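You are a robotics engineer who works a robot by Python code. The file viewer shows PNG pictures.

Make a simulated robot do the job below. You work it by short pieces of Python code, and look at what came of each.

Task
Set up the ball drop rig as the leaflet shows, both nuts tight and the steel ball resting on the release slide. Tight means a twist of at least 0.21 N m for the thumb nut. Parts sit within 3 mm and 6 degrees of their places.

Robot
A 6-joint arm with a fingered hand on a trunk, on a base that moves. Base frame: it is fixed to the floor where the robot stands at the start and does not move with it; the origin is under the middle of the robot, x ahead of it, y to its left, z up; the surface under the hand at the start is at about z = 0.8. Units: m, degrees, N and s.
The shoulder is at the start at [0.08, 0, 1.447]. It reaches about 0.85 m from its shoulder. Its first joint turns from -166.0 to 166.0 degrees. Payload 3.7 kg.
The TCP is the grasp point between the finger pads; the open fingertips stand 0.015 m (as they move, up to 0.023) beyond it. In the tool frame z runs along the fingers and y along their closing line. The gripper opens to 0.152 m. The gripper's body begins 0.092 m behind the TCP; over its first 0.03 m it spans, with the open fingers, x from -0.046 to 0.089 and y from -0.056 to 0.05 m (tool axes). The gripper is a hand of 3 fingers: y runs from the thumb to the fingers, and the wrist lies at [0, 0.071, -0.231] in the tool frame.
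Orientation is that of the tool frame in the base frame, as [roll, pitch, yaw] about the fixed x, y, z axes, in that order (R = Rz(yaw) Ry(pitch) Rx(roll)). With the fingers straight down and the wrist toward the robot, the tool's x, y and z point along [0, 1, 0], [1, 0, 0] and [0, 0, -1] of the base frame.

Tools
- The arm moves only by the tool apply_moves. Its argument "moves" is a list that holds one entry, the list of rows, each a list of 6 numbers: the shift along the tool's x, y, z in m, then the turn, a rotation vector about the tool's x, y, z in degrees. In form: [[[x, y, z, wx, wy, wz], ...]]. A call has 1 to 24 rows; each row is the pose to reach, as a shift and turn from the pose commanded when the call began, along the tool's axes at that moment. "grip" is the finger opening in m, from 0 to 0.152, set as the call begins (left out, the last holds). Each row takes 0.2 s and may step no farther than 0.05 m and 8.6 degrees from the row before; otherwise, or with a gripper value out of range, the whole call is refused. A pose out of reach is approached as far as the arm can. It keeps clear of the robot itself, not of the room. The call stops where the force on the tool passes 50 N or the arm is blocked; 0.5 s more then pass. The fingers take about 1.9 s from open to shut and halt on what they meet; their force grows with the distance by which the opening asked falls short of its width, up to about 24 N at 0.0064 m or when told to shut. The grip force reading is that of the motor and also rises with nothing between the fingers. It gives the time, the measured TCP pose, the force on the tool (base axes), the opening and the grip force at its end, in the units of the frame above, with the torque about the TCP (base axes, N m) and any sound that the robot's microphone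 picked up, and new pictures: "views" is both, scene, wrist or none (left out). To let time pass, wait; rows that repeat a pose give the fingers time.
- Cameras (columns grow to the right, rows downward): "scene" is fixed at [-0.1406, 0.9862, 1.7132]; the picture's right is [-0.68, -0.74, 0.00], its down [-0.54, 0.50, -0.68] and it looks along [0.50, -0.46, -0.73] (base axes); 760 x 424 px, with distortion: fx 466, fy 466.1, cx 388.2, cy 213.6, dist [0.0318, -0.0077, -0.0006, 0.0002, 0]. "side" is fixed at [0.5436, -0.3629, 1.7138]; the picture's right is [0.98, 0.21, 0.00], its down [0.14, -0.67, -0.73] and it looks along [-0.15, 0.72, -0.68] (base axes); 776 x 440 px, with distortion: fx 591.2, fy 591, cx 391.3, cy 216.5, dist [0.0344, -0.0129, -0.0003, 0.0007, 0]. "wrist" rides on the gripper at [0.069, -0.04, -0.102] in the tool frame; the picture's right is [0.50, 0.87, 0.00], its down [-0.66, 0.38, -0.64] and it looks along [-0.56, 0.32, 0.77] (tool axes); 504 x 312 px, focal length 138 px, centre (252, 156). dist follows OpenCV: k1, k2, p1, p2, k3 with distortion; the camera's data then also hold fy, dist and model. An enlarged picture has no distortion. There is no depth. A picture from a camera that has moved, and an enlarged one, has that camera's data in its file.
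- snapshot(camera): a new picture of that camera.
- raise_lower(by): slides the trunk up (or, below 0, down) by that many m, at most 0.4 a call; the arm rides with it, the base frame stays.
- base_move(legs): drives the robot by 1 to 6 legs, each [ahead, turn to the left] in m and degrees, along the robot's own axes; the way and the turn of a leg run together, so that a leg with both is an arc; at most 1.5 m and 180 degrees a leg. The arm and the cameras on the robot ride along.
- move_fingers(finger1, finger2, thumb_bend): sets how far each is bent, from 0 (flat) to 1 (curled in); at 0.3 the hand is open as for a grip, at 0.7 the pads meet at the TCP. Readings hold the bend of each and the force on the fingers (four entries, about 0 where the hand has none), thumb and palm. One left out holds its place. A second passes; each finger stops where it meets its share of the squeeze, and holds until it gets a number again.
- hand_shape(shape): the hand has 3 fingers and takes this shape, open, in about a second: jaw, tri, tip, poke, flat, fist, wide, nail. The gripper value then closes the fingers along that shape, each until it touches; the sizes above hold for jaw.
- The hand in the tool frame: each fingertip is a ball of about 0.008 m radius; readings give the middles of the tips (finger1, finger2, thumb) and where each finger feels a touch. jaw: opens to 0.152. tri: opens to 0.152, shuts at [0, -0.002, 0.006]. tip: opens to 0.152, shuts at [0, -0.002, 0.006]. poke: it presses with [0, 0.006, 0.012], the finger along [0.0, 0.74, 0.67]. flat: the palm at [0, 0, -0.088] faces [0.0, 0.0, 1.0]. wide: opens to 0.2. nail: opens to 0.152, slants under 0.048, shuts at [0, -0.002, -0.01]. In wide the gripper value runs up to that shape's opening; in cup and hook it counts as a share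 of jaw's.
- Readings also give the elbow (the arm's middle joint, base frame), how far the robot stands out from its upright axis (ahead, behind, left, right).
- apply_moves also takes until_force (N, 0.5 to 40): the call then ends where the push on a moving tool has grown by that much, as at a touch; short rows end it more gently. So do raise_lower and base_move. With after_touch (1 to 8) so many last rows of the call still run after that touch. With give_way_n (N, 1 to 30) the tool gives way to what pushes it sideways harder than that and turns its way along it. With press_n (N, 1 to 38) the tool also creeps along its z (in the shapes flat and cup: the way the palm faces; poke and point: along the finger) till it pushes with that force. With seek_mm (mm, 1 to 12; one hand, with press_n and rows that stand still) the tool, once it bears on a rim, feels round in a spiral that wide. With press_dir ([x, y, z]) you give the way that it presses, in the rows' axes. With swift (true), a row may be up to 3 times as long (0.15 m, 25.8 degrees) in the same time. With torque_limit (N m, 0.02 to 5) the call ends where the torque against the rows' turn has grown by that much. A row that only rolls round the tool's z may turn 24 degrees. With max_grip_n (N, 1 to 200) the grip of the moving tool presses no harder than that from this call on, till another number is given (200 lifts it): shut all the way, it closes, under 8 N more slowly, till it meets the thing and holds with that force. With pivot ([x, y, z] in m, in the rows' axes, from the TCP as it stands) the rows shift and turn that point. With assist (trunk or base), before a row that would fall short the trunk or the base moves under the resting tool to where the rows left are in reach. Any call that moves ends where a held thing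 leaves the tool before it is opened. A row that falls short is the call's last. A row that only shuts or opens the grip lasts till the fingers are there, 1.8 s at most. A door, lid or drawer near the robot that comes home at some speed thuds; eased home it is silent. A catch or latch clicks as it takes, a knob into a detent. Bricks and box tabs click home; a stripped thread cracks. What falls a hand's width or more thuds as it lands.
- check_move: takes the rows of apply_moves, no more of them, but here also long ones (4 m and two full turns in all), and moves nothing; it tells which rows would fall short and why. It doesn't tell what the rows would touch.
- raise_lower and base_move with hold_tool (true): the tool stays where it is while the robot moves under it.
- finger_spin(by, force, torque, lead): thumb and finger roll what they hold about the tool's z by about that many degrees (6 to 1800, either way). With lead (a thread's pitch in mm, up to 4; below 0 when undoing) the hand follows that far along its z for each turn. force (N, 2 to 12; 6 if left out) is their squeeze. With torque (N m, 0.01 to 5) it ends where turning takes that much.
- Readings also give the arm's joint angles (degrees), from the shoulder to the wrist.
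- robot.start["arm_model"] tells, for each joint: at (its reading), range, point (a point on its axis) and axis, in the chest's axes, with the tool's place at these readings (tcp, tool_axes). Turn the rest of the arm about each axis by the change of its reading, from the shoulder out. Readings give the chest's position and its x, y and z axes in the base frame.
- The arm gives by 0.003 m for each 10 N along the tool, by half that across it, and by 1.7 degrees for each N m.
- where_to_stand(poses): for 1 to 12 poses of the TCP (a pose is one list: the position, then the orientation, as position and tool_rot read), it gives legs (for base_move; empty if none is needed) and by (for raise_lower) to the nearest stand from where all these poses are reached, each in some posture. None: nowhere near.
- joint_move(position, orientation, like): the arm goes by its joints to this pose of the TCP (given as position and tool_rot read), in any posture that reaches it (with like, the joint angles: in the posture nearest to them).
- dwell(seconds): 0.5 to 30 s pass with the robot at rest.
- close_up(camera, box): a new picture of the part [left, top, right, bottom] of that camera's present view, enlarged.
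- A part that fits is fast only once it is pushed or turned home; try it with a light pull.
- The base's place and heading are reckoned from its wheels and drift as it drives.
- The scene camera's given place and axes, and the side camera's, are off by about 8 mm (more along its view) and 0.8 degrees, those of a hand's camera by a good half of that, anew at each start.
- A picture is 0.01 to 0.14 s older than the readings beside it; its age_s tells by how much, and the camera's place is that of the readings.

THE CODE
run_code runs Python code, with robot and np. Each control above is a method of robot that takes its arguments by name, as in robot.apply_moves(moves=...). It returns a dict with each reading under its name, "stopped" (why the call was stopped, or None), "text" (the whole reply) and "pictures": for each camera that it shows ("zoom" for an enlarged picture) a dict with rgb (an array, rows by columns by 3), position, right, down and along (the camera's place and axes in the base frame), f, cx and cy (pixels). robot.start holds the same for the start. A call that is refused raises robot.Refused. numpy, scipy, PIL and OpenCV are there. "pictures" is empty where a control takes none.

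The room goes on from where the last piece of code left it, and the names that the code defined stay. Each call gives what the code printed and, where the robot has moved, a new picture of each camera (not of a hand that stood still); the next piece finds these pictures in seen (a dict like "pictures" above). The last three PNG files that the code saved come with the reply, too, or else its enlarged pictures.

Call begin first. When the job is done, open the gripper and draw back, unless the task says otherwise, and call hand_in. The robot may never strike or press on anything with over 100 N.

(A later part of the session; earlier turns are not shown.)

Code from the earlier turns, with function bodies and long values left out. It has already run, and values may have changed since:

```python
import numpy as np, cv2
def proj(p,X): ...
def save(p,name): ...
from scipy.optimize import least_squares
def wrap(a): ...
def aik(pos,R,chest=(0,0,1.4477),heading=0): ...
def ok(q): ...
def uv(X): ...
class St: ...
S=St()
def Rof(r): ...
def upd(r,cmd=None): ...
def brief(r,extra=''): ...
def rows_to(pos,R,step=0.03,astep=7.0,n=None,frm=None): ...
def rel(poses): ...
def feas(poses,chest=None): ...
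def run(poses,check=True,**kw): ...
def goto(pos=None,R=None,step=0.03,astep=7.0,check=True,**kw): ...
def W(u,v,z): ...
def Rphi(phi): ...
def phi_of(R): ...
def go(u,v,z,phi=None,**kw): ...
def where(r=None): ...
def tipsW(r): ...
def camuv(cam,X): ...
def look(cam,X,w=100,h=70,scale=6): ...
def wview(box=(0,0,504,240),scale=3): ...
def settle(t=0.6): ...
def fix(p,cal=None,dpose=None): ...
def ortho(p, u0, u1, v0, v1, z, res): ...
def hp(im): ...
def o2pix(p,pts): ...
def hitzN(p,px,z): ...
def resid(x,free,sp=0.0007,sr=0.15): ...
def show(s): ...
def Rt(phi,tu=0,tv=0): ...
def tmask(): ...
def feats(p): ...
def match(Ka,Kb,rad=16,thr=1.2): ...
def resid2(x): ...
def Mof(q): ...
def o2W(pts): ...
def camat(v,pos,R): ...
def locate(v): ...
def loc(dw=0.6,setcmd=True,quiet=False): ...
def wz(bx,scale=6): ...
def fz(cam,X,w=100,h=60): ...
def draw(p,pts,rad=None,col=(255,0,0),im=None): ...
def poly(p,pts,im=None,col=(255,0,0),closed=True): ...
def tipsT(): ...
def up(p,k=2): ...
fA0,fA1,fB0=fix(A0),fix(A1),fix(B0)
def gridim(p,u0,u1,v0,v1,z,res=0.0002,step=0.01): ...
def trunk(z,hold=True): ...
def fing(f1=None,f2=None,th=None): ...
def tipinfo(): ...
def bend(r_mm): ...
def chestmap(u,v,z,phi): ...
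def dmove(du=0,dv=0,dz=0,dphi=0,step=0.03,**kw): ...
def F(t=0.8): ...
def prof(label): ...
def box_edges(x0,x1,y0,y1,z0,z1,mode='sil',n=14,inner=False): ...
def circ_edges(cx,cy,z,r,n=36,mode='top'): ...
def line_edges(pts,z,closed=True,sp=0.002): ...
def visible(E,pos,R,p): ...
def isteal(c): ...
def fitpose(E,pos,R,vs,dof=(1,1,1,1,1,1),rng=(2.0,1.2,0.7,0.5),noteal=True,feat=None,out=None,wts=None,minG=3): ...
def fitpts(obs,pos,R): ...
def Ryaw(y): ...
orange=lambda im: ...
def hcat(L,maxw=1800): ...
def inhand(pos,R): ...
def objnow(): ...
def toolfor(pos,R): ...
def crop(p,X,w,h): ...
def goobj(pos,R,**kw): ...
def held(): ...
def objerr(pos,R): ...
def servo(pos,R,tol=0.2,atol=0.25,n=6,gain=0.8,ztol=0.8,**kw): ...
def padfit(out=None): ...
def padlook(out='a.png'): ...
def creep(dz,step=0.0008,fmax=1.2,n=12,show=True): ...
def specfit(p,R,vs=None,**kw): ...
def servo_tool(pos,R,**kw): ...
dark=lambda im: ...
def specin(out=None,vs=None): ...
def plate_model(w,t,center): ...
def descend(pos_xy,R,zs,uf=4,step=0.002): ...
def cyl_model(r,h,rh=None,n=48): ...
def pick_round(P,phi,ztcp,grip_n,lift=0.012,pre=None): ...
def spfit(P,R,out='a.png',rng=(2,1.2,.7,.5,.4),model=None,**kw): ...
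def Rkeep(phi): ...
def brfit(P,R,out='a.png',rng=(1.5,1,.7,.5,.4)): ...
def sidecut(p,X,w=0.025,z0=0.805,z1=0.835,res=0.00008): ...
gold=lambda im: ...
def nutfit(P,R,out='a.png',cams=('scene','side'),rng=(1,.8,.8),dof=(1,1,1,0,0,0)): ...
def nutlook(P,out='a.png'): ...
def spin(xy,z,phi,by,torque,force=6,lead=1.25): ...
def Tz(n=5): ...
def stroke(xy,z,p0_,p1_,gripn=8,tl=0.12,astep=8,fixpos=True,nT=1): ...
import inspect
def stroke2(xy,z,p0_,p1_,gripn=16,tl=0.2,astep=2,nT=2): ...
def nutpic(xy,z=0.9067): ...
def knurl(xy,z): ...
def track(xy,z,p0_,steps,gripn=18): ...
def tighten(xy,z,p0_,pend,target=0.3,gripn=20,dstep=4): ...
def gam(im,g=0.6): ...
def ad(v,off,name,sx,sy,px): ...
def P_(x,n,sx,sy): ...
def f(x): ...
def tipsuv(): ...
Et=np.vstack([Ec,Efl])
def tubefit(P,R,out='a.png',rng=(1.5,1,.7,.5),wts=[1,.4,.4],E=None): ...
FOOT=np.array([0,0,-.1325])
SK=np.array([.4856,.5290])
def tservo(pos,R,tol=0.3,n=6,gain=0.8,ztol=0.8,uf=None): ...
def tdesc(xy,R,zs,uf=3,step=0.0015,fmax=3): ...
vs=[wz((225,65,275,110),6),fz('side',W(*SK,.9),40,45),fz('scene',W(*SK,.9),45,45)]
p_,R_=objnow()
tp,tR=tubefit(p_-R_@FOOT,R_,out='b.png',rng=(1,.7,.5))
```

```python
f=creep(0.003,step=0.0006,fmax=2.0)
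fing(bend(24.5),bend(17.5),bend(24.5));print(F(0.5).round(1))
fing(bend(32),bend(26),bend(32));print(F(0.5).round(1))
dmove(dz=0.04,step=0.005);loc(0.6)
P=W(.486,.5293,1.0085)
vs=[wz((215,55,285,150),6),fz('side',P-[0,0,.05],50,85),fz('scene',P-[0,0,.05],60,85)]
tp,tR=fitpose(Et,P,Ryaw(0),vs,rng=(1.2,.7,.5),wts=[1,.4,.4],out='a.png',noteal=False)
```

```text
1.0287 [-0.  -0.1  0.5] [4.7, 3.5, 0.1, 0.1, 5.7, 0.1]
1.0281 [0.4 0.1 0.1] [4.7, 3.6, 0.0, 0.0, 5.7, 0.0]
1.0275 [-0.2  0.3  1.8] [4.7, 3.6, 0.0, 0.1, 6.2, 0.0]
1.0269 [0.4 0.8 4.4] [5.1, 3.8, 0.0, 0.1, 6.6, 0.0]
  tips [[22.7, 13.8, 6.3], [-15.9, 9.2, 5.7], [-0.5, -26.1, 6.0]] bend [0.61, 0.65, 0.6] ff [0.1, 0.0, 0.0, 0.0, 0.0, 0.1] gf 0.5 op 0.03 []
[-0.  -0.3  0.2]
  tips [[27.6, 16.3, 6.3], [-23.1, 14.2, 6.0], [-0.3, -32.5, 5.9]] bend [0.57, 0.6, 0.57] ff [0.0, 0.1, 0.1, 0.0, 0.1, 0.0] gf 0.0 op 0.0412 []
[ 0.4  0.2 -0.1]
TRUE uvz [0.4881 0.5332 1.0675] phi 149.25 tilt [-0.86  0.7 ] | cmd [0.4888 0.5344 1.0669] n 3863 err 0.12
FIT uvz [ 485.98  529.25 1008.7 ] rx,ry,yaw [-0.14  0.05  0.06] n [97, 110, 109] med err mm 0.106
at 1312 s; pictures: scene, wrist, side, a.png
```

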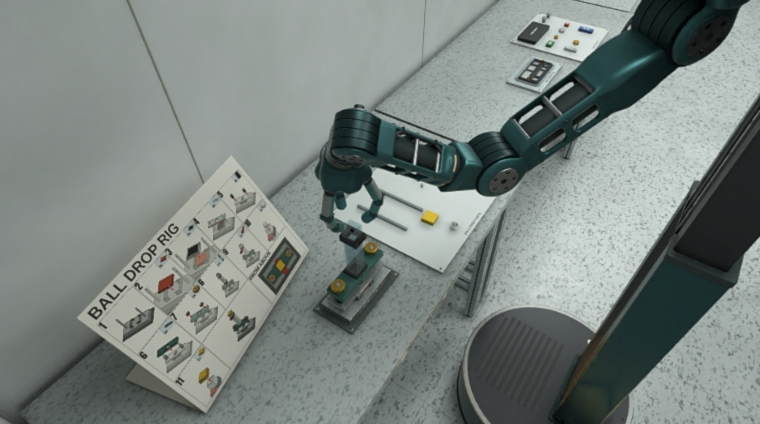

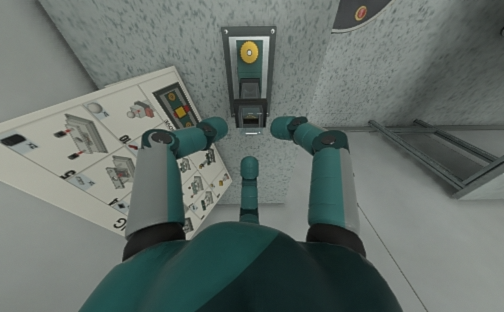

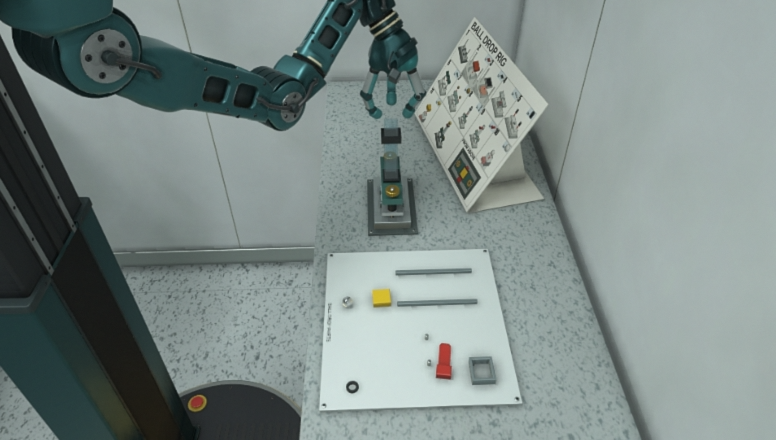

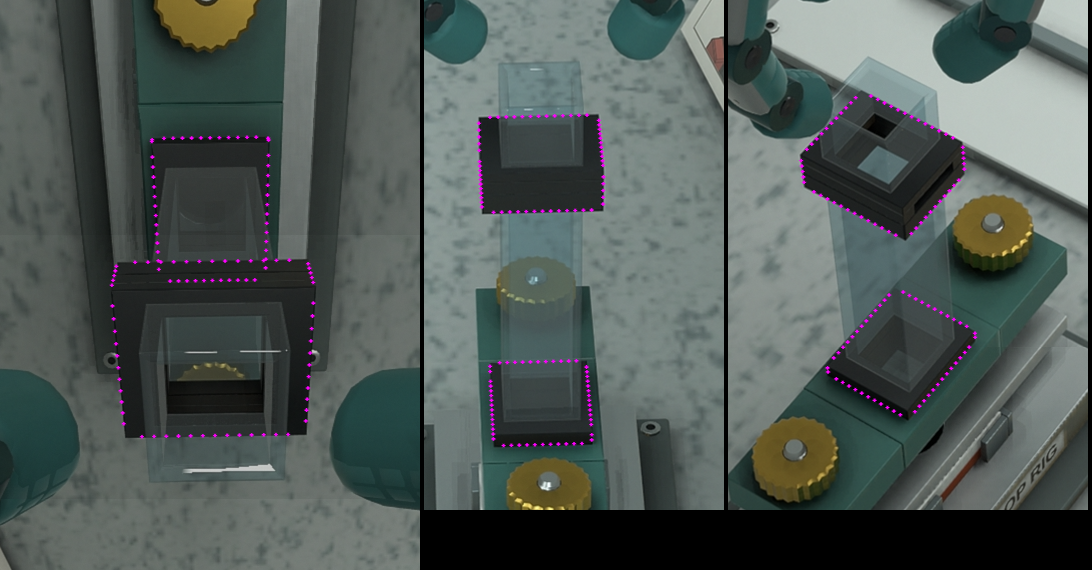

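```python
TP,TR=tp.copy(),tR.copy()
print(robot.start['chest position'],S.last['chest position'])
print(robot.start['text'][:1500])
def chestmap2(P,R,lo=1.2,hi=1.75):
    out=[]
    for cz in np.arange(lo,hi,0.01):
        ch=np.array(S.last['chest position']);ch[2]=cz
        if not feas([(P,R)],ch): out.append(round(float(cz),2))
    return (out[0],out[-1]) if out else None
for p in (115,120,125,130,140,150): print(p,[chestmap2(W(u,.529,1.012),Rphi(p)) for u in (.38,.40,.42,.45)])
```

```text
[-0.0001, -0.0, 1.4477] [-0.0144, 0.1754, 1.3891]
time: 0.0
position: [0.5112, -0.1546, 0.9229]
tool_rot: [-180.0, 0.0, 90.1]
wrist_force: [0.6, 1.1, 0.8]
wrist_torque: [0.02, -0.04, -0.01]
opening: 0.1519
grasp_force: 0.1
shape: jaw
bend: [0.3, 0.3, 0.3]
finger forces: [0.0, 0.1, 0.0, 0.0, 0.0, 0.0]
fingertips: [[0.0729, 0.0421, 0.0059], [-0.073, 0.042, 0.0057], [0.0002, -0.085, 0.0055]]
joint angles: [17.1, 48.3, 0.0, 28.6, -12.1, -115.2, -18.5]
elbow: [0.3474, -0.0821, 1.2469]
trunk travel left (down, up): [-0.808, 0.032]
robot x, y, heading: [-0.0033, -0.0014, -0.1]
stands out: [0.64, 0.268, 0.304, 0.304]
chest position: [-0.0001, -0.0, 1.4477]
chest axes: [[1.0, 0.0, 0.0], [0.0, 1.0, 0.0001], [0.0, -0.0001, 1.0]]
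115 [(1.52, 1.6), (1.51, 1.59), (1.49, 1.57), (1.46, 1.54)]
120 [(1.51, 1.61), (1.5, 1.6), (1.48, 1.58), (1.45, 1.55)]
125 [(1.5, 1.62), (1.48, 1.6), (1.47, 1.59), (1.44, 1.56)]
130 [(1.49, 1.62), (1.47, 1.61), (1.45, 1.6), (1.42, 1.57)]
140 [(1.45, 1.64), (1.43, 1.62), (1.41, 1.61), (1.38, 1.59)]
150 [(1.41, 1.65), (1.39, 1.64), (1.37, 1.63), (1.34, 1.61)]
at 1312 s; pictures: none, as the robot has not moved
```

```python
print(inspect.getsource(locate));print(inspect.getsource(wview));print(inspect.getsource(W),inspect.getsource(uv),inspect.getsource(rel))
print(S.last['robot x, y, heading'],S.last['chest axes'],S.last['stands out'])
ax=np.array(S.last['chest axes'][0]);print('heading in table frame',np.degrees(np.arctan2(*uv(ax)[1::-1])))
def cm3(P,R,d):
    out=[]
    for cz in np.arange(1.1,1.7,0.01):
        ch=np.array(S.last['chest position'])-ax*d;ch[2]=cz
        if not feas([(P,R)],ch): out.append(round(float(cz),2))
    return (out[0],out[-1]) if out else None
for d in (0,0.06,0.1,0.14):
    print(d,[cm3(W(u,.529,1.012),Rphi(120),d) for u in (.37,.41,.45)],'tray',cm3(W(.455,.085,.824),Rphi(120),d),cm3(W(.455,.085,.824),Rphi(65),d),'ball',cm3(W(.39,.24,.824),Rphi(150),d),cm3(W(.486,.529,1.06),Rphi(150),d))
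```

```text
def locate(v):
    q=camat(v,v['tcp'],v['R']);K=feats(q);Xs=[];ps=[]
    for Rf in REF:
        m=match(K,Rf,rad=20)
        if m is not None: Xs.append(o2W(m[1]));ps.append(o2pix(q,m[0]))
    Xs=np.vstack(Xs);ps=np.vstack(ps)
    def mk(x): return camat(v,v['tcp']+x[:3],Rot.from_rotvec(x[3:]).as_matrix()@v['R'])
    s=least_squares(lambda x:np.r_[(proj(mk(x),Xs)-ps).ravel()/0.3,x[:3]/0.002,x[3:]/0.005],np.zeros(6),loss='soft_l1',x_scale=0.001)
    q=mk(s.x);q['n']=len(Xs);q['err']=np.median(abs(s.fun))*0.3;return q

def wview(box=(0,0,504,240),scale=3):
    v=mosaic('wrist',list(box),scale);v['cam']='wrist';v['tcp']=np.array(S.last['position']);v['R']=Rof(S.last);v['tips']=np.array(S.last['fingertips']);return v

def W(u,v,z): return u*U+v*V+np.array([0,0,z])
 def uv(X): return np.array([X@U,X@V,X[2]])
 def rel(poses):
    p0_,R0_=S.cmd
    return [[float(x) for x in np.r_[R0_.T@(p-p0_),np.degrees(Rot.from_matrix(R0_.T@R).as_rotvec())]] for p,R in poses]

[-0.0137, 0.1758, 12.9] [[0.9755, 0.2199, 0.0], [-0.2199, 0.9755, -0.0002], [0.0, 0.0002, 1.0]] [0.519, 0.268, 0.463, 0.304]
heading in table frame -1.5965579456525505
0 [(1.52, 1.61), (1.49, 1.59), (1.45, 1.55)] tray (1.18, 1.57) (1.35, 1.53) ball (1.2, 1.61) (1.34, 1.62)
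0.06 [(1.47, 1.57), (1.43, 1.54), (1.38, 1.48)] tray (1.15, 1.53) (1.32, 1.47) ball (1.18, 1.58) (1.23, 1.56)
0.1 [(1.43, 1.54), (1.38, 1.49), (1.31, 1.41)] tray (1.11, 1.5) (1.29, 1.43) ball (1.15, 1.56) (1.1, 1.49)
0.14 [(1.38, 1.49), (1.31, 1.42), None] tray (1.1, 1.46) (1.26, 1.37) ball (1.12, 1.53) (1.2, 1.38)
at 1312 s; pictures: none, as the robot has not moved
```

```python
def cm4(poses,du,dv):
    out=[]
    for cz in np.arange(1.2,1.481,0.01):
        ch=np.array(S.last['chest position'])+W(du,dv,0);ch[2]=cz
        if not feas(poses,ch): out.append(round(float(cz),2))
    return (out[0],out[-1]) if out else None
ps=[(W(u,.529,z),Rphi(120)) for u in (.365,.452) for z in (1.005,1.035)]
for dv in (0,.05,.1,.15,.2):
    print(dv,[(du,cm4(ps,du,dv)) for du in (-.06,-.08,-.1,-.12,-.14,-.16,-.18,-.2)])
go(.50,.35,1.07,150);go(.56,.10,.93,143);go(.56,.095,.875,143,step=0.015);loc()
S1=wz((195,55,305,175),6);SA=fz('side',W(.562,.105,.815),50,55);SB=fz('scene',W(.562,.105,.815),45,40)
save(hcat([gam(S1['rgb'],.8),gam(up(SA,2)['rgb'],.8),gam(up(SB,2)['rgb'],.8)]),'a.png')
```

```text
0 [(-0.06, None), (-0.08, None), (-0.1, None), (-0.12, None), (-0.14, None), (-0.16, None), (-0.18, None), (-0.2, None)]
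0.05 [(-0.06, None), (-0.08, None), (-0.1, (1.48, 1.48)), (-0.12, None), (-0.14, None), (-0.16, None), (-0.18, None), (-0.2, None)]
0.1 [(-0.06, None), (-0.08, None), (-0.1, None), (-0.12, (1.47, 1.48)), (-0.14, (1.45, 1.48)), (-0.16, (1.43, 1.45)), (-0.18, None), (-0.2, None)]
0.15 [(-0.06, None), (-0.08, None), (-0.1, None), (-0.12, (1.47, 1.48)), (-0.14, (1.46, 1.48)), (-0.16, (1.44, 1.48)), (-0.18, (1.41, 1.47)), (-0.2, (1.39, 1.43))]
0.2 [(-0.06, None), (-0.08, None), (-0.1, (1.48, 1.48)), (-0.12, (1.47, 1.48)), (-0.14, (1.45, 1.48)), (-0.16, (1.43, 1.48)), (-0.18, (1.41, 1.48)), (-0.2, (1.39, 1.48))]
Traceback (most recent call last):
  File "code112", line 10, in <module>
    go(.50,.35,1.07,150);go(.56,.10,.93,143);go(.56,.095,.875,143,step=0.015);loc()
    ~~^^^^^^^^^^^^^^^^^^
  File "code12", line 5, in go
    def go(u,v,z,phi=None,**kw): return goto(W(u,v,z),None if phi is None else Rphi(phi),**kw)
                                        ~~~~^^^^^^^^^^^^^^^^^^^^^^^^^^^^^^^^^^^^^^^^^^^^^^^^^^
  File "code10", line 41, in goto
    return run(rows_to(pos,R,step,astep),check=check,**kw)
  File "code10", line 32, in run
    if b: raise RuntimeError('infeasible rows %s of %d'%(b,len(poses)))
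          ^^^^^^^^^^^^^^^^^^^^^^^^^^^^^^^^^^^^^^^^^^^^^^^^^^^^^^^^^^^^^
RuntimeError: infeasible rows [5, 6] of 7
at 1312 s; pictures: none, as the robot has not moved
```

```python
go(.54,.42,1.07,150);go(.56,.28,1.0,148);go(.56,.10,.93,143);go(.56,.095,.875,143,step=0.015);loc()
S1=wz((195,55,305,175),6);SA=fz('side',W(.562,.105,.815),50,55);SB=fz('scene',W(.562,.105,.815),45,40)
save(hcat([gam(S1['rgb'],.8),gam(up(SA,2)['rgb'],.8),gam(up(SB,2)['rgb'],.8)]),'a.png')
```

```text
TRUE uvz [0.5614 0.0964 0.8745] phi 143.22 tilt [ 0.15 -0.12] | cmd [0.56  0.095 0.875] n 1117 err 0.12
at 1319 s; pictures: scene, wrist, side, a.png
```

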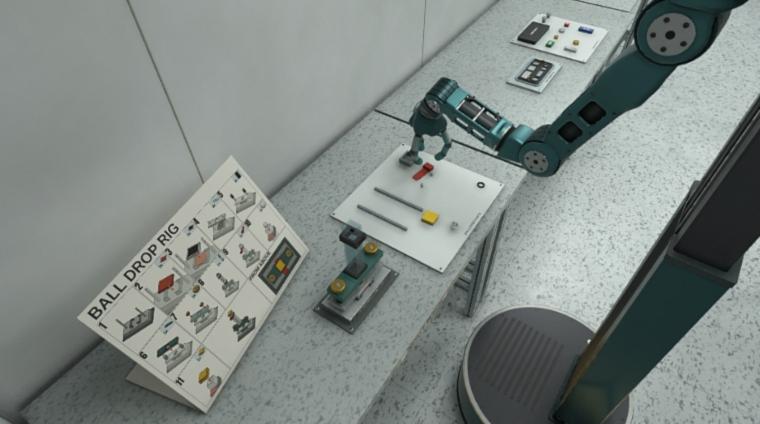

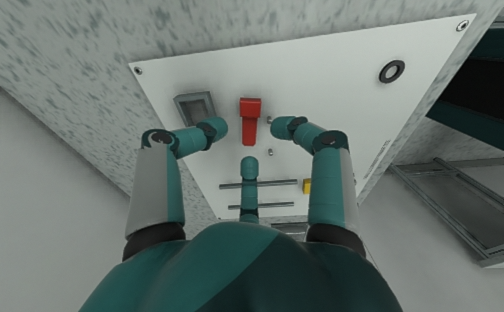

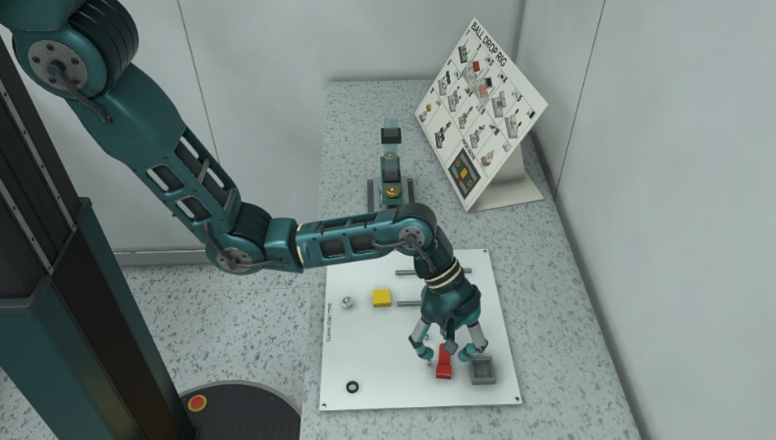

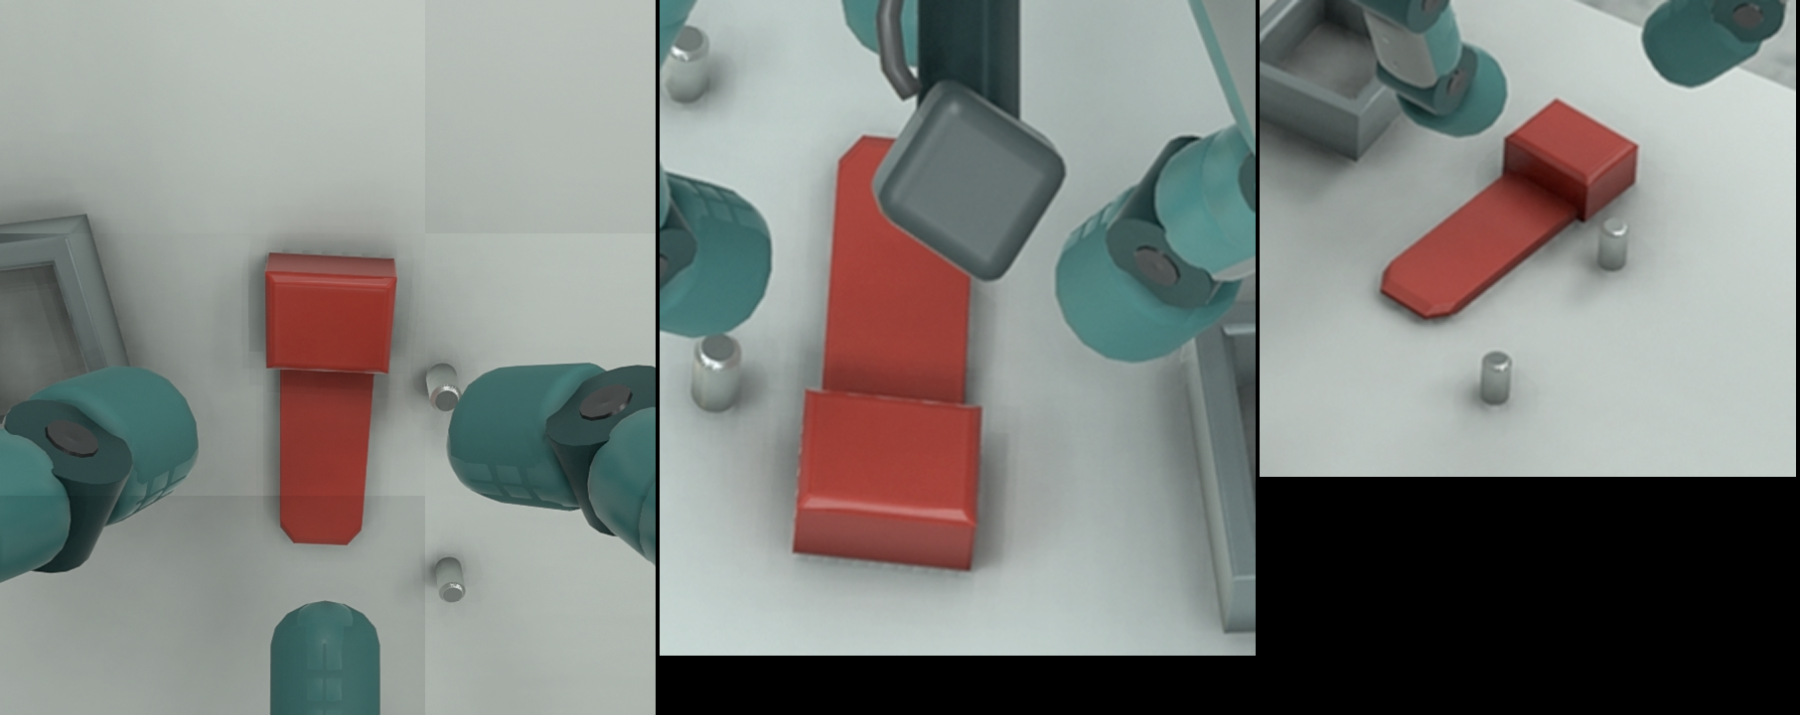

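```python
Pm=W(.5625,.105,.815)
S1u=up(crop(S1,W(.5625,.100,.815),170,340),3);SBu=up(crop(SB,Pm,170,140),5)
SAu=up(crop(fA0,Pm,130,260),4) if isinstance(fA0,dict) else None
save(hcat([gam(S1u['rgb'],.8),gam(SBu['rgb'],.8)]),'a.png');save(gam(SAu['rgb'],.8),'b.png')
print(S1u['rgb'].shape,SBu['rgb'].shape,SAu['rgb'].shape)
```

```text
(1020, 510, 3) (700, 850, 3) (1040, 520, 3)
at 1319 s; pictures: a.png, b.png
```

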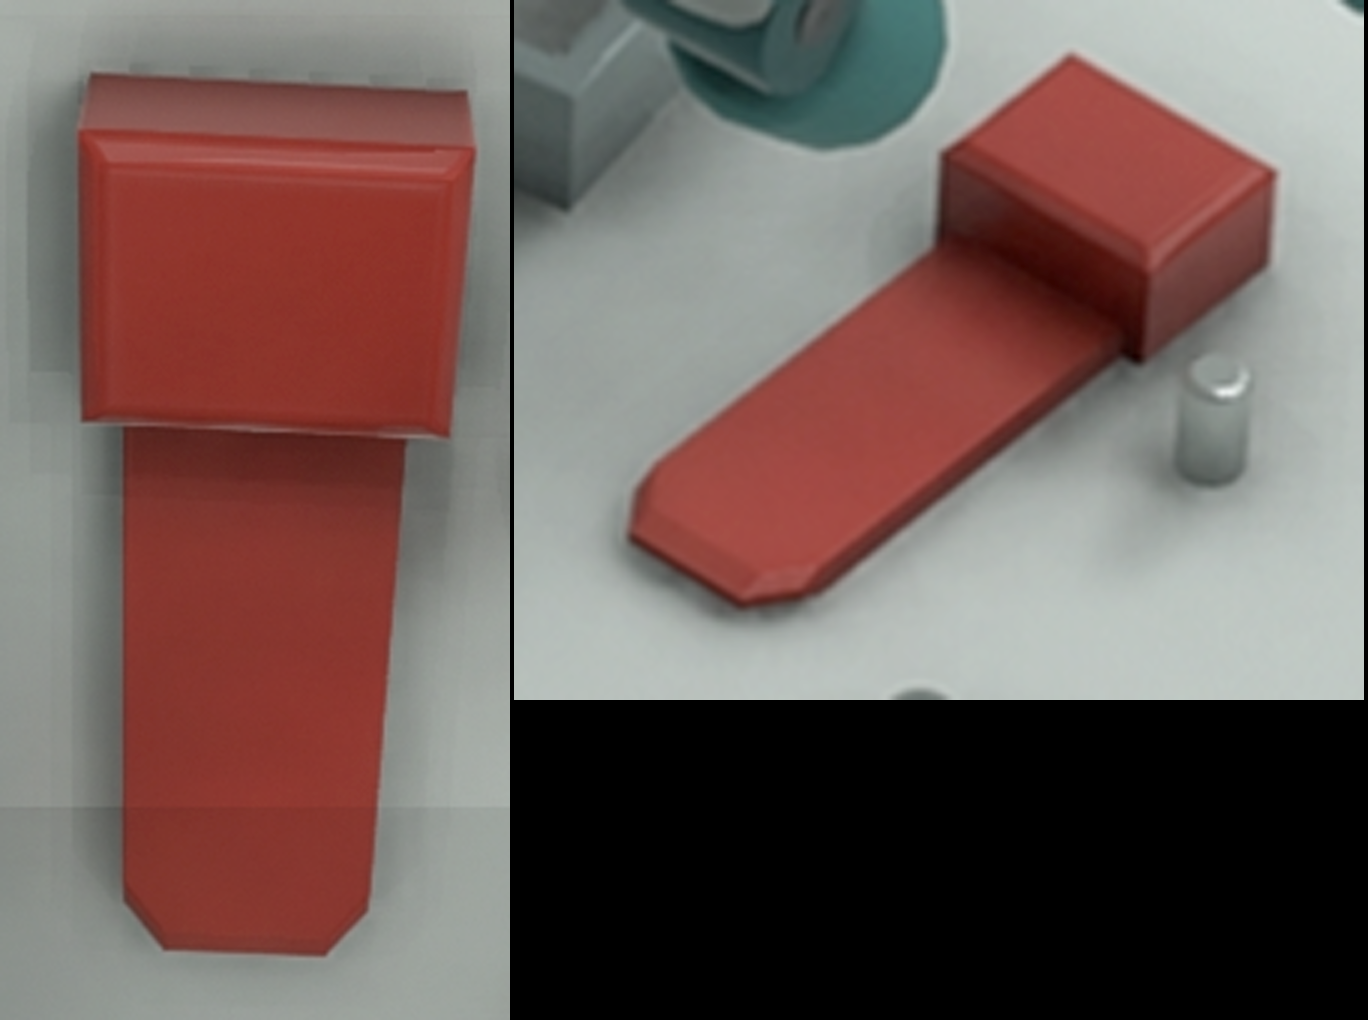

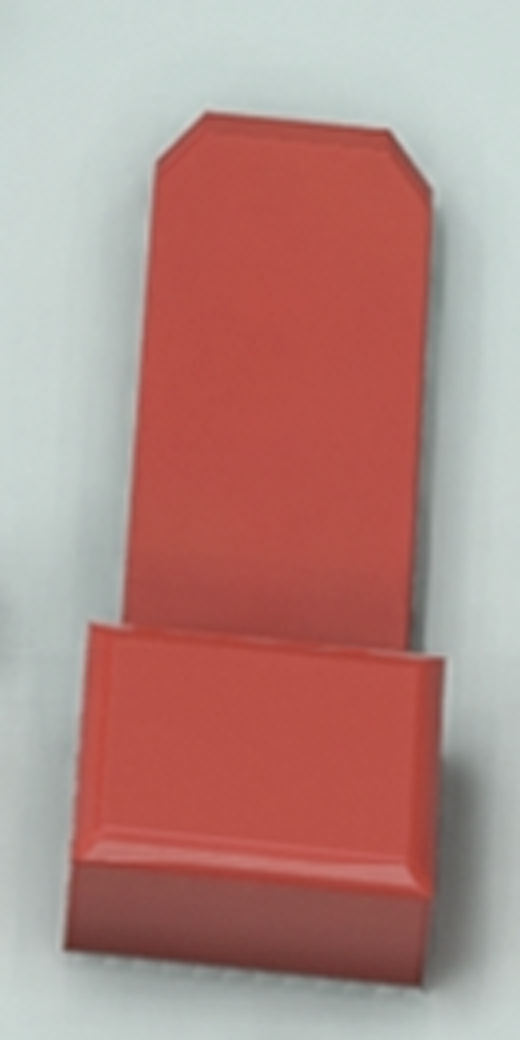

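```python
obs=[]
def ad(v,off,name,sy,px): obs.append((v,name,sy,np.array(px,float)-[off,0]))
for n,sy,px in [('rb',-1,(91,72)),('rb',1,(467,91)),('rt',-1,(79,128)),('rt',1,(475,149)),('ft',-1,(83,420)),('ft',1,(450,437)),('ct',-1,(124,890)),('ct',1,(370,903)),('tt',-1,(165,949)),('tt',1,(326,955))]: ad(S1u,0,n,sy,px)
for n,sy,px in [('rt',-1,(1072,54)),('rt',1,(1278,173)),('ft',1,(1148,265)),('ft',-1,(942,155)),('fb',1,(1142,363)),('rb',1,(1270,264)),('ot',1,(1122,333)),('ct',1,(812,568)),('cb',1,(815,594)),('ct',-1,(657,461)),('tt',-1,(628,531)),('tb',-1,(630,541)),('tt',1,(745,597)),('tb',1,(745,607))]: ad(SBu,514,n,sy,px)
for n,sy,px in [('rb',1,(63,950)),('rb',-1,(424,988)),('rt',1,(72,860)),('rt',-1,(433,897)),('ft',1,(90,623)),('ft',-1,(445,658)),('ct',1,(156,163)),('ct',-1,(432,190)),('tt',1,(206,112)),('tt',-1,(390,130))]: ad(SAu,0,n,sy,px)
names='u v yaw z0 hl hw hh bw bt bl cl tw tt tb ax ay bx by'.split()
x0=np.array([560.7,89.7,83,810,20,12.5,12,10,3,53,49,6.5,2,1,0,0,0,0.])
def P_(x,n,sy):
    d=dict(zip(names,x))
    a,b,z={'rb':(-d['hl'],d['hw'],0),'rt':(-d['hl'],d['hw'],d['hh']),'ft':(0,d['hw'],d['hh']),'fb':(0,d['hw'],0),'ot':(0,d['bw'],d['bt']),'ct':(d['cl'],d['bw'],d['bt']),'cb':(d['cl'],d['bw'],0),'tt':(d['bl'],d['tw'],d['tt']),'tb':(d['bl'],d['tw'],d['tb'])}[n]
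    return W(d['u']/1e3,d['v']/1e3,d['z0']/1e3)+Ryaw(d['yaw'])@np.array([a,sy*b,z])/1e3
def f(x):
    return np.concatenate([proj(v,P_(x,n,sy))-px+(x[14:16] if v is SAu else x[16:18] if v is SBu else 0) for v,n,sy,px in obs]+[x[14:]*0.3])
s=least_squares(f,x0,loss='soft_l1');print({k:round(float(x),2) for k,x in zip(names,s.x)},np.sqrt(np.mean(s.fun**2)),np.abs(s.fun).max())
SL=dict(zip(names,s.x))
save(gridim(S1,.52,.61,.05,.17,.821,0.0002),'a.png')
```

```text
{'u': 560.42, 'v': 90.19, 'yaw': 80.82, 'z0': 810.88, 'hl': 19.91, 'hw': 12.9, 'hh': 11.67, 'bw': 10.38, 'bt': 3.66, 'bl': 52.16, 'cl': 45.58, 'tw': 6.99, 'tt': 2.18, 'tb': 0.84, 'ax': 5.58, 'ay': 0.9, 'bx': -1.45, 'by': -1.43} 2.3896926413796855 10.620529053167433
at 1319 s; pictures: a.png
```

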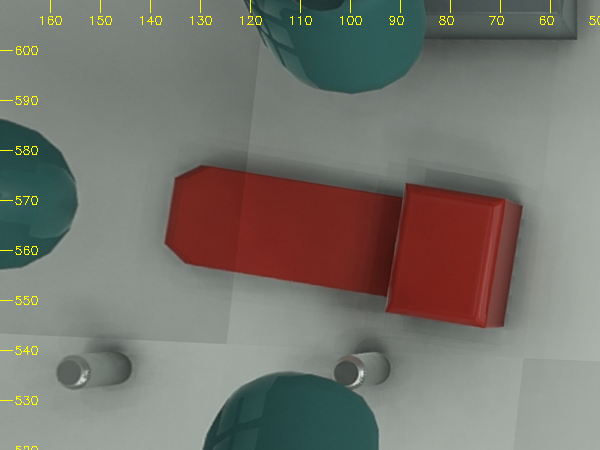

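```python
def slide_edges():
    E=[box_edges(-.02,0,-.0129,.0129,0,.0117,'sil')]
    E[0]=E[0][~((abs(E[0][:,0])<1e-6)&(E[0][:,2]<.004)&(abs(E[0][:,1])<.011))]
    b=box_edges(0.004,.0455,-.0104,.0104,0,.0033,'sil');b=b[abs(b[:,3])>.5];E.append(b)
    E.append(line_edges([(.0522,-.0068),(.0522,.0068)],.0016,closed=False))
    return np.vstack(E)
ES=slide_edges()
red=lambda im:(im[...,0]-0.5*(im[...,1]+im[...,2]))/(im.sum(-1)/3+20)*100
def slfit(P,R,out='a.png',dof=(1,1,1,1,1,1),rng=(2,1.2,.7,.5),cams='wab',box=(195,70,305,185)):
    mid=P+R@np.array([.016,0,.004]);vs=[];wt=[]
    if 'w' in cams: vs.append(wz(box,6));wt.append(1)
    if 'a' in cams: vs.append(up(fz('side',mid,60,55),1.5));wt.append(.5)
    if 'b' in cams: vs.append(up(fz('scene',mid,55,50),1.5));wt.append(.5)
    return fitpose(ES,P,R,vs,dof=dof,rng=rng,wts=wt,out=out,feat=red,noteal=True)
sp=W(.56042,.09019,.8105);sR=Ryaw(80.8)
sp,sR=slfit(sp,sR,dof=(1,1,1,0,0,1),out='b.png')
al=phi=np.degrees(np.arctan2(*uv(sR[:,0])[1::-1]))
fing(bend(28),0.3,bend(28))
C=sp+sR@np.array([.003,0,0]);cu,cv,_=uv(C)
go(cu,cv,.84,al+60,step=0.01);servo_tool(W(cu,cv,.84),Rphi(al+60),tol=0.5,atol=0.4,n=3)
r=go(cu,cv,.826,al+60,step=0.003,until_force=3);print(r['stopped']);servo_tool(W(cu,cv,.8255),Rphi(al+60),tol=0.5,atol=0.5,n=3)
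print(tipsuv().round(1))
save(hcat([wz((195,85,305,195),6)['rgb'],up(fz('scene',W(.56,.095,.82),55,50),2)['rgb']]),'a.png')
```

```text
FIT uvz [560.56  90.32 810.89] rx,ry,yaw [ 0.    0.   80.75] n [66, 57, 58] med err mm 0.106
  tips [[25.0, 13.6, 6.0], [-53.4, 31.0, 8.4], [0.0, -30.0, 6.0]] bend [0.59, 0.42, 0.58] ff [0.0, 0.1, 0.0, 0.0, 0.0, 0.1] gf 0.0 op 0.0359 []
   err mm [1.75 0.68 0.73] deg [0.24 0.17 0.2 ] F [0.4 0.3 0.2]
   err mm [ 0.05 -0.47 -0.43] deg [-0.18 -0.11 -0.29] F [ 0.  -0.1  0.3]
None
   err mm [-0.44  0.61  1.19] deg [0.26 0.21 0.14] F [-0.  -0.2  0.2]
   err mm [ 0.11 -0.19  0.03] deg [-0.15 -0.08  0.16] F [-0.1 -0.3 -0.1]
[[534.8  82.3 819.5]
 [574.4 176.3 819.2]
 [584.4  74.2 819.6]]
at 1326 s; pictures: scene, wrist, side, b.png, a.png
```

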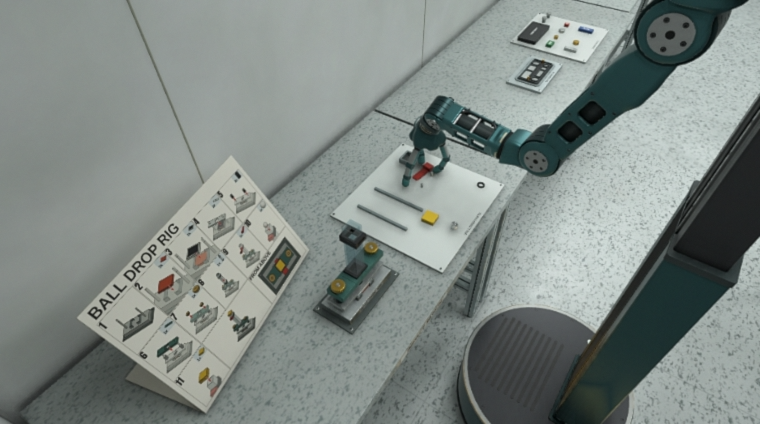

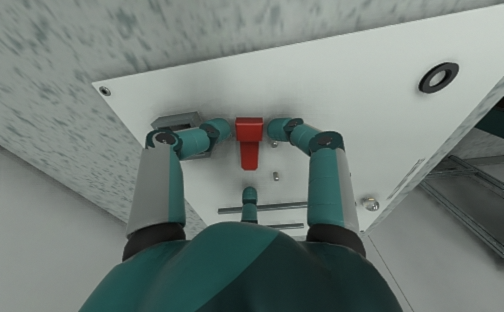

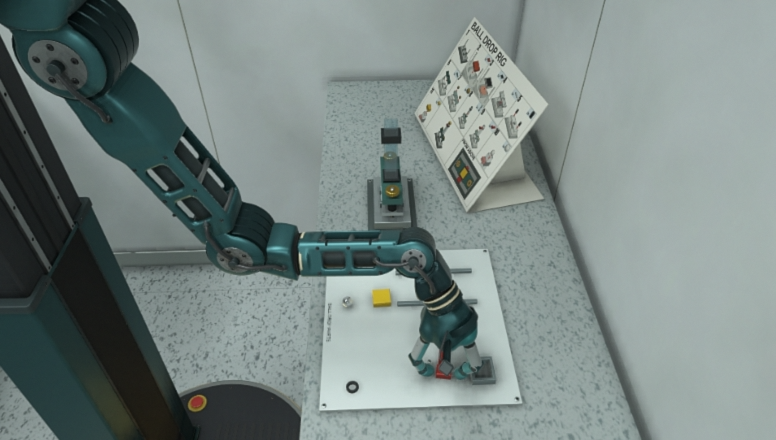

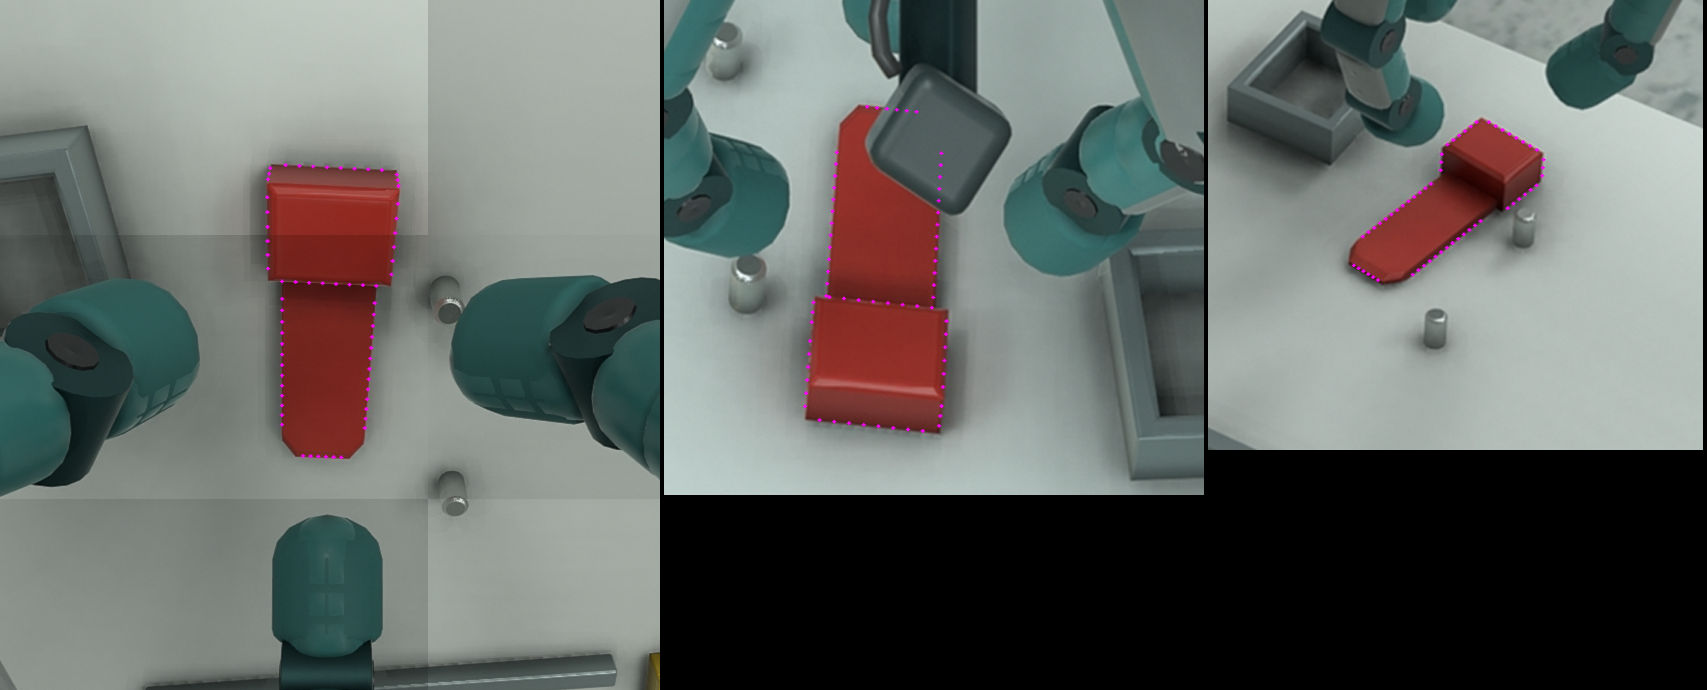

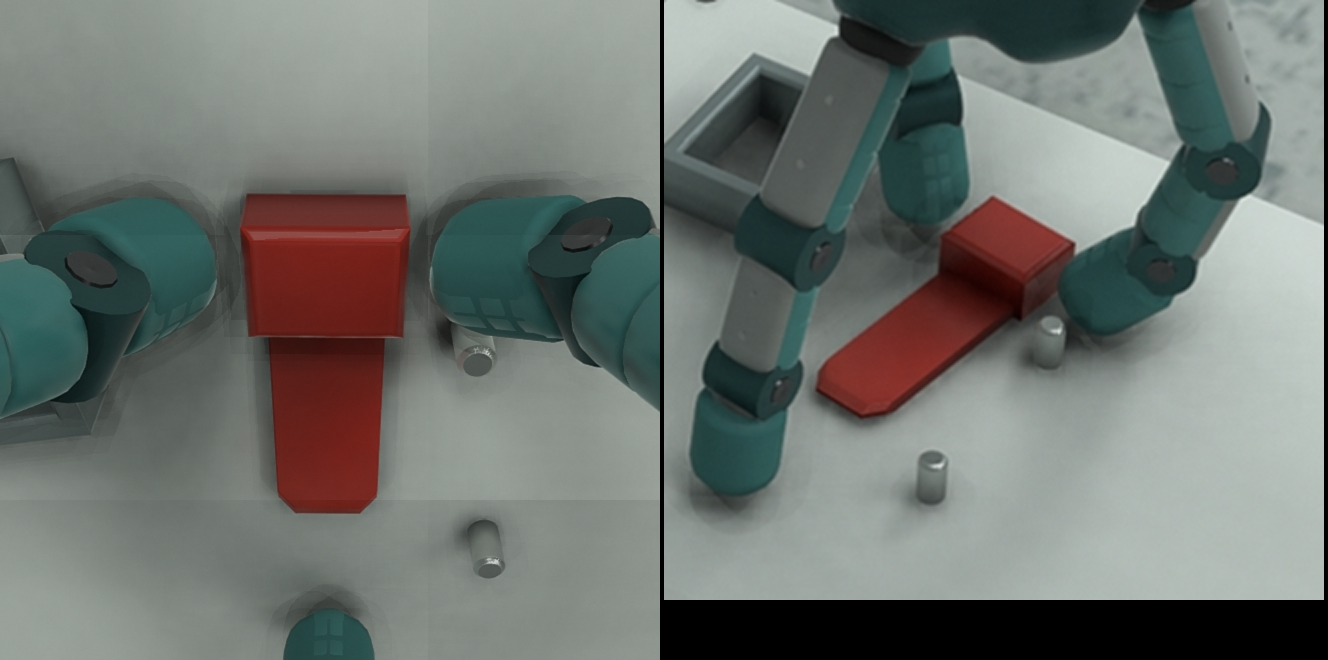

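```python
fing(f2=0.25)
dmove(dz=-0.0007);print(F(0.5).round(1))
fing(f1=bend(24),th=bend(24));fing(f1=bend(21.5),th=bend(21.5));fing(f1=bend(19.5),th=bend(19.5));print(F(0.5).round(1),S.last['finger forces'])
dmove(dz=0.006,step=0.002);loc(0.6);tipinfo()
p_,R_=slfit(sp+[0,0,.0055],sR,out='a.png',rng=(2.5,1.5,.8,.5))
```

```text
tips [[25.0, 13.6, 6.0], [-79.0, 44.5, 3.1], [0.0, -30.0, 6.0]] bend [0.59, 0.25, 0.58] ff [0.1, 0.0, 0.0, 0.0, 0.0, 0.0] gf 0.0 op 0.0359 []
[-0.1 -0.1 -0.5]
  tips [[23.0, 13.4, 6.4], [-79.0, 44.5, 3.1], [-0.3, -25.5, 5.4]] bend [0.61, 0.25, 0.6] ff [0.0, 0.0, 0.1, 0.0, 0.0, 0.0] gf 0.0 op 0.0293 []
  tips [[20.2, 10.9, 7.0], [-79.0, 44.5, 3.1], [0.3, -20.6, 5.6]] bend [0.62, 0.25, 0.63] ff [5.6, 0.0, 0.0, 0.0, 5.9, 0.0] gf 5.6 op 0.0232 [('touch', [[0.0172, 0.0062, 0.0067], None, [0.0027, -0.0161, 0.006]])]
  tips [[20.2, 10.9, 7.0], [-79.0, 44.5, 3.1], [-0.2, -20.1, 6.8]] bend [0.62, 0.25, 0.65] ff [8.2, 0.1, 0.0, 0.0, 8.6, 0.0] gf 8.6 op 0.0222 [('touch', [[0.0169, 0.0071, 0.0077], None, [0.0032, -0.0153, 0.0064]])]
[0.8 0.1 1.4] [8.4, 0.0, 0.0, 0.0, 8.5, 0.1]
TRUE uvz [0.5614 0.0928 0.8305] phi 140.89 tilt [ 0.05 -0.15] | cmd [0.5612 0.0931 0.8308] n 562 err 0.21
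  tips [[20.4, 12.5, 8.0], [-79.0, 44.5, 3.1], [-0.4, -19.8, 5.8]] bend [0.61, 0.25, 0.64] ff [7.9, 0.0, 0.0, 0.0, 7.8, 0.1] gf 7.7 op 0.0227 [('touch', [[0.0171, 0.0078, 0.0068], None, [0.0031, -0.0148, 0.0068]])]
FIT uvz [559.03  91.51 816.  ] rx,ry,yaw [-2.82  0.19 84.5 ] n [56, 30, 44] med err mm 0.068
at 1333 s; pictures: scene, wrist, side, a.png
```

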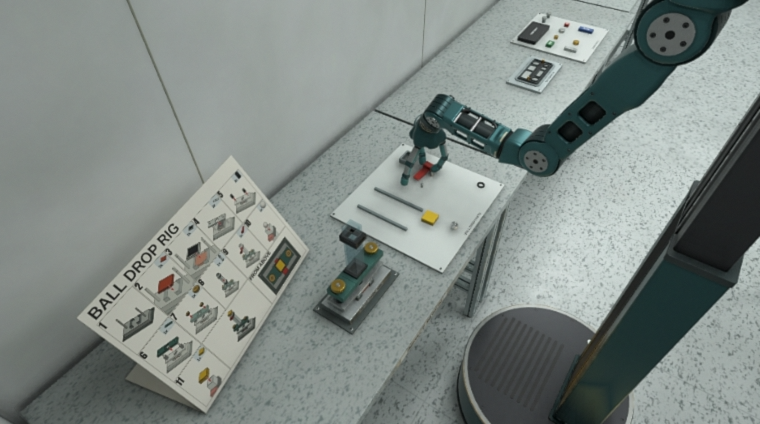

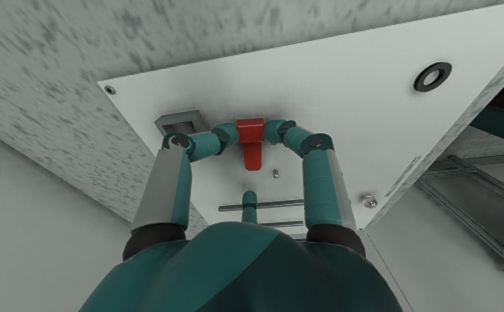

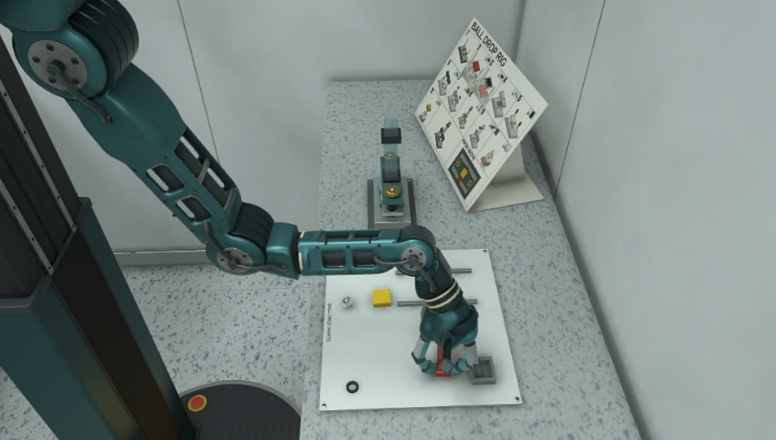

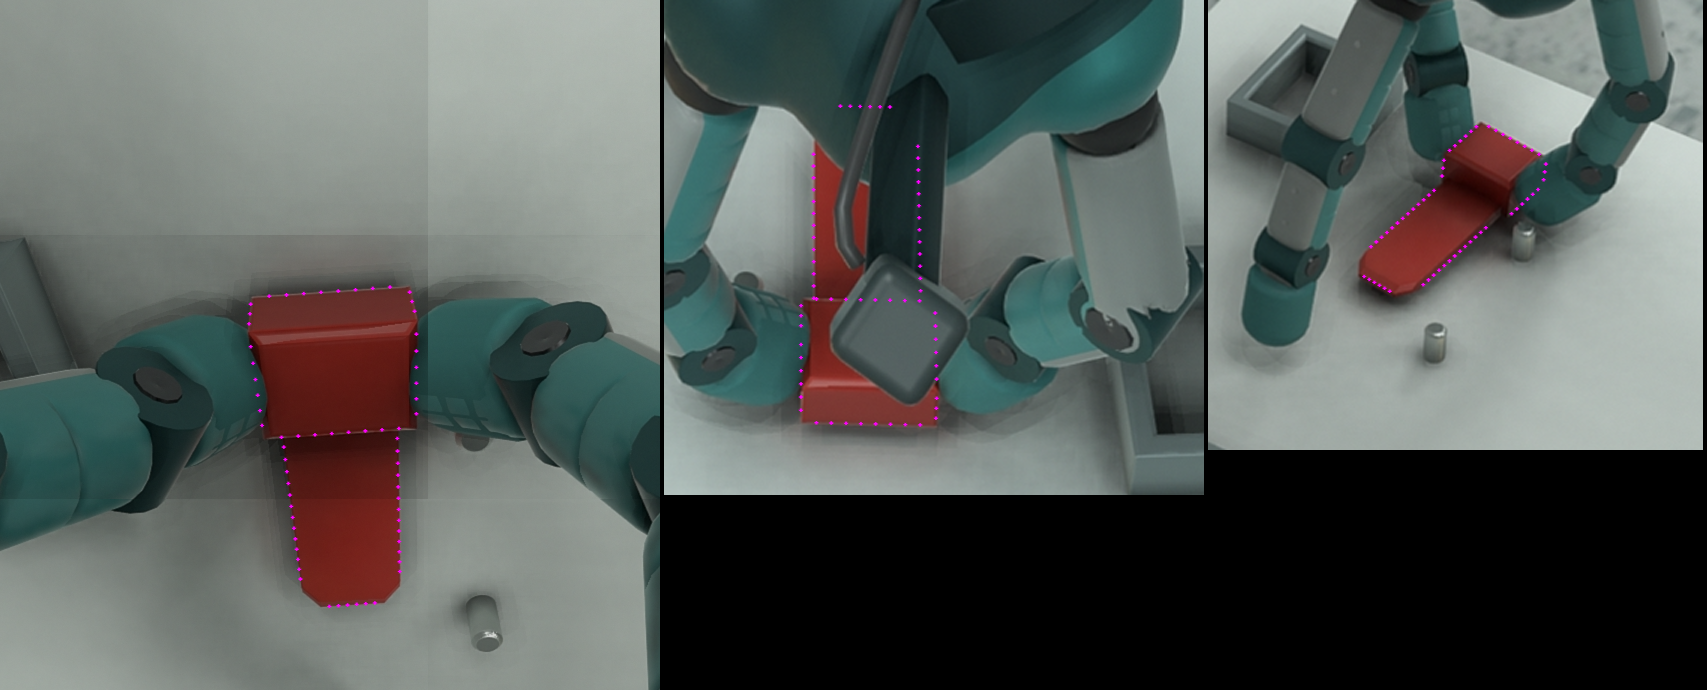

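```python
inhand(p_,R_)
print([(p,chestmap(.455,.085,.825,p),chestmap(.455,.085,.85,p)) for p in (60,63,66,70)])
dmove(dz=0.02,step=0.005)
go(.46,.085,.85,140.9,step=0.015)
pe=min(p for p in (58,60,62,64,66,68,70,75) if not feas([(W(.46,.085,z),Rphi(p-1.5)) for z in (.822,.855)]));print(pe)
go(.46,.085,.85,pe,astep=5)
go(.46,.085,.832,pe,step=0.004);loc(0.6);tipinfo()
p_,R_=objnow();p_,R_=slfit(p_,R_,out='a.png',rng=(2.5,1.5,.8,.5))
```

```text
[(60, (np.float64(1.37), np.float64(1.48)), (np.float64(1.39), np.float64(1.48))), (63, (np.float64(1.36), np.float64(1.48)), (np.float64(1.38), np.float64(1.48))), (66, (np.float64(1.35), np.float64(1.48)), (np.float64(1.37), np.float64(1.48))), (70, (np.float64(1.33), np.float64(1.48)), (np.float64(1.36), np.float64(1.48)))]
62
TRUE uvz [0.4596 0.0863 0.8312] phi 61.92 tilt [0.14 0.14] | cmd [0.46  0.085 0.832] n 1234 err 0.13
  tips [[20.4, 12.5, 8.0], [-79.0, 44.5, 3.1], [-0.4, -19.8, 5.8]] bend [0.61, 0.25, 0.64] ff [7.8, 0.0, 0.0, 0.0, 7.8, 0.0] gf 7.7 op 0.0227 [('touch', [[0.017, 0.0068, 0.0075], None, [0.0028, -0.0148, 0.0074]])]
FIT uvz [457.82  88.6  816.56] rx,ry,yaw [-2.03  0.73  5.56] n [55, 41, 45] med err mm 0.042
at 1342 s; pictures: scene, wrist, side, a.png
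```

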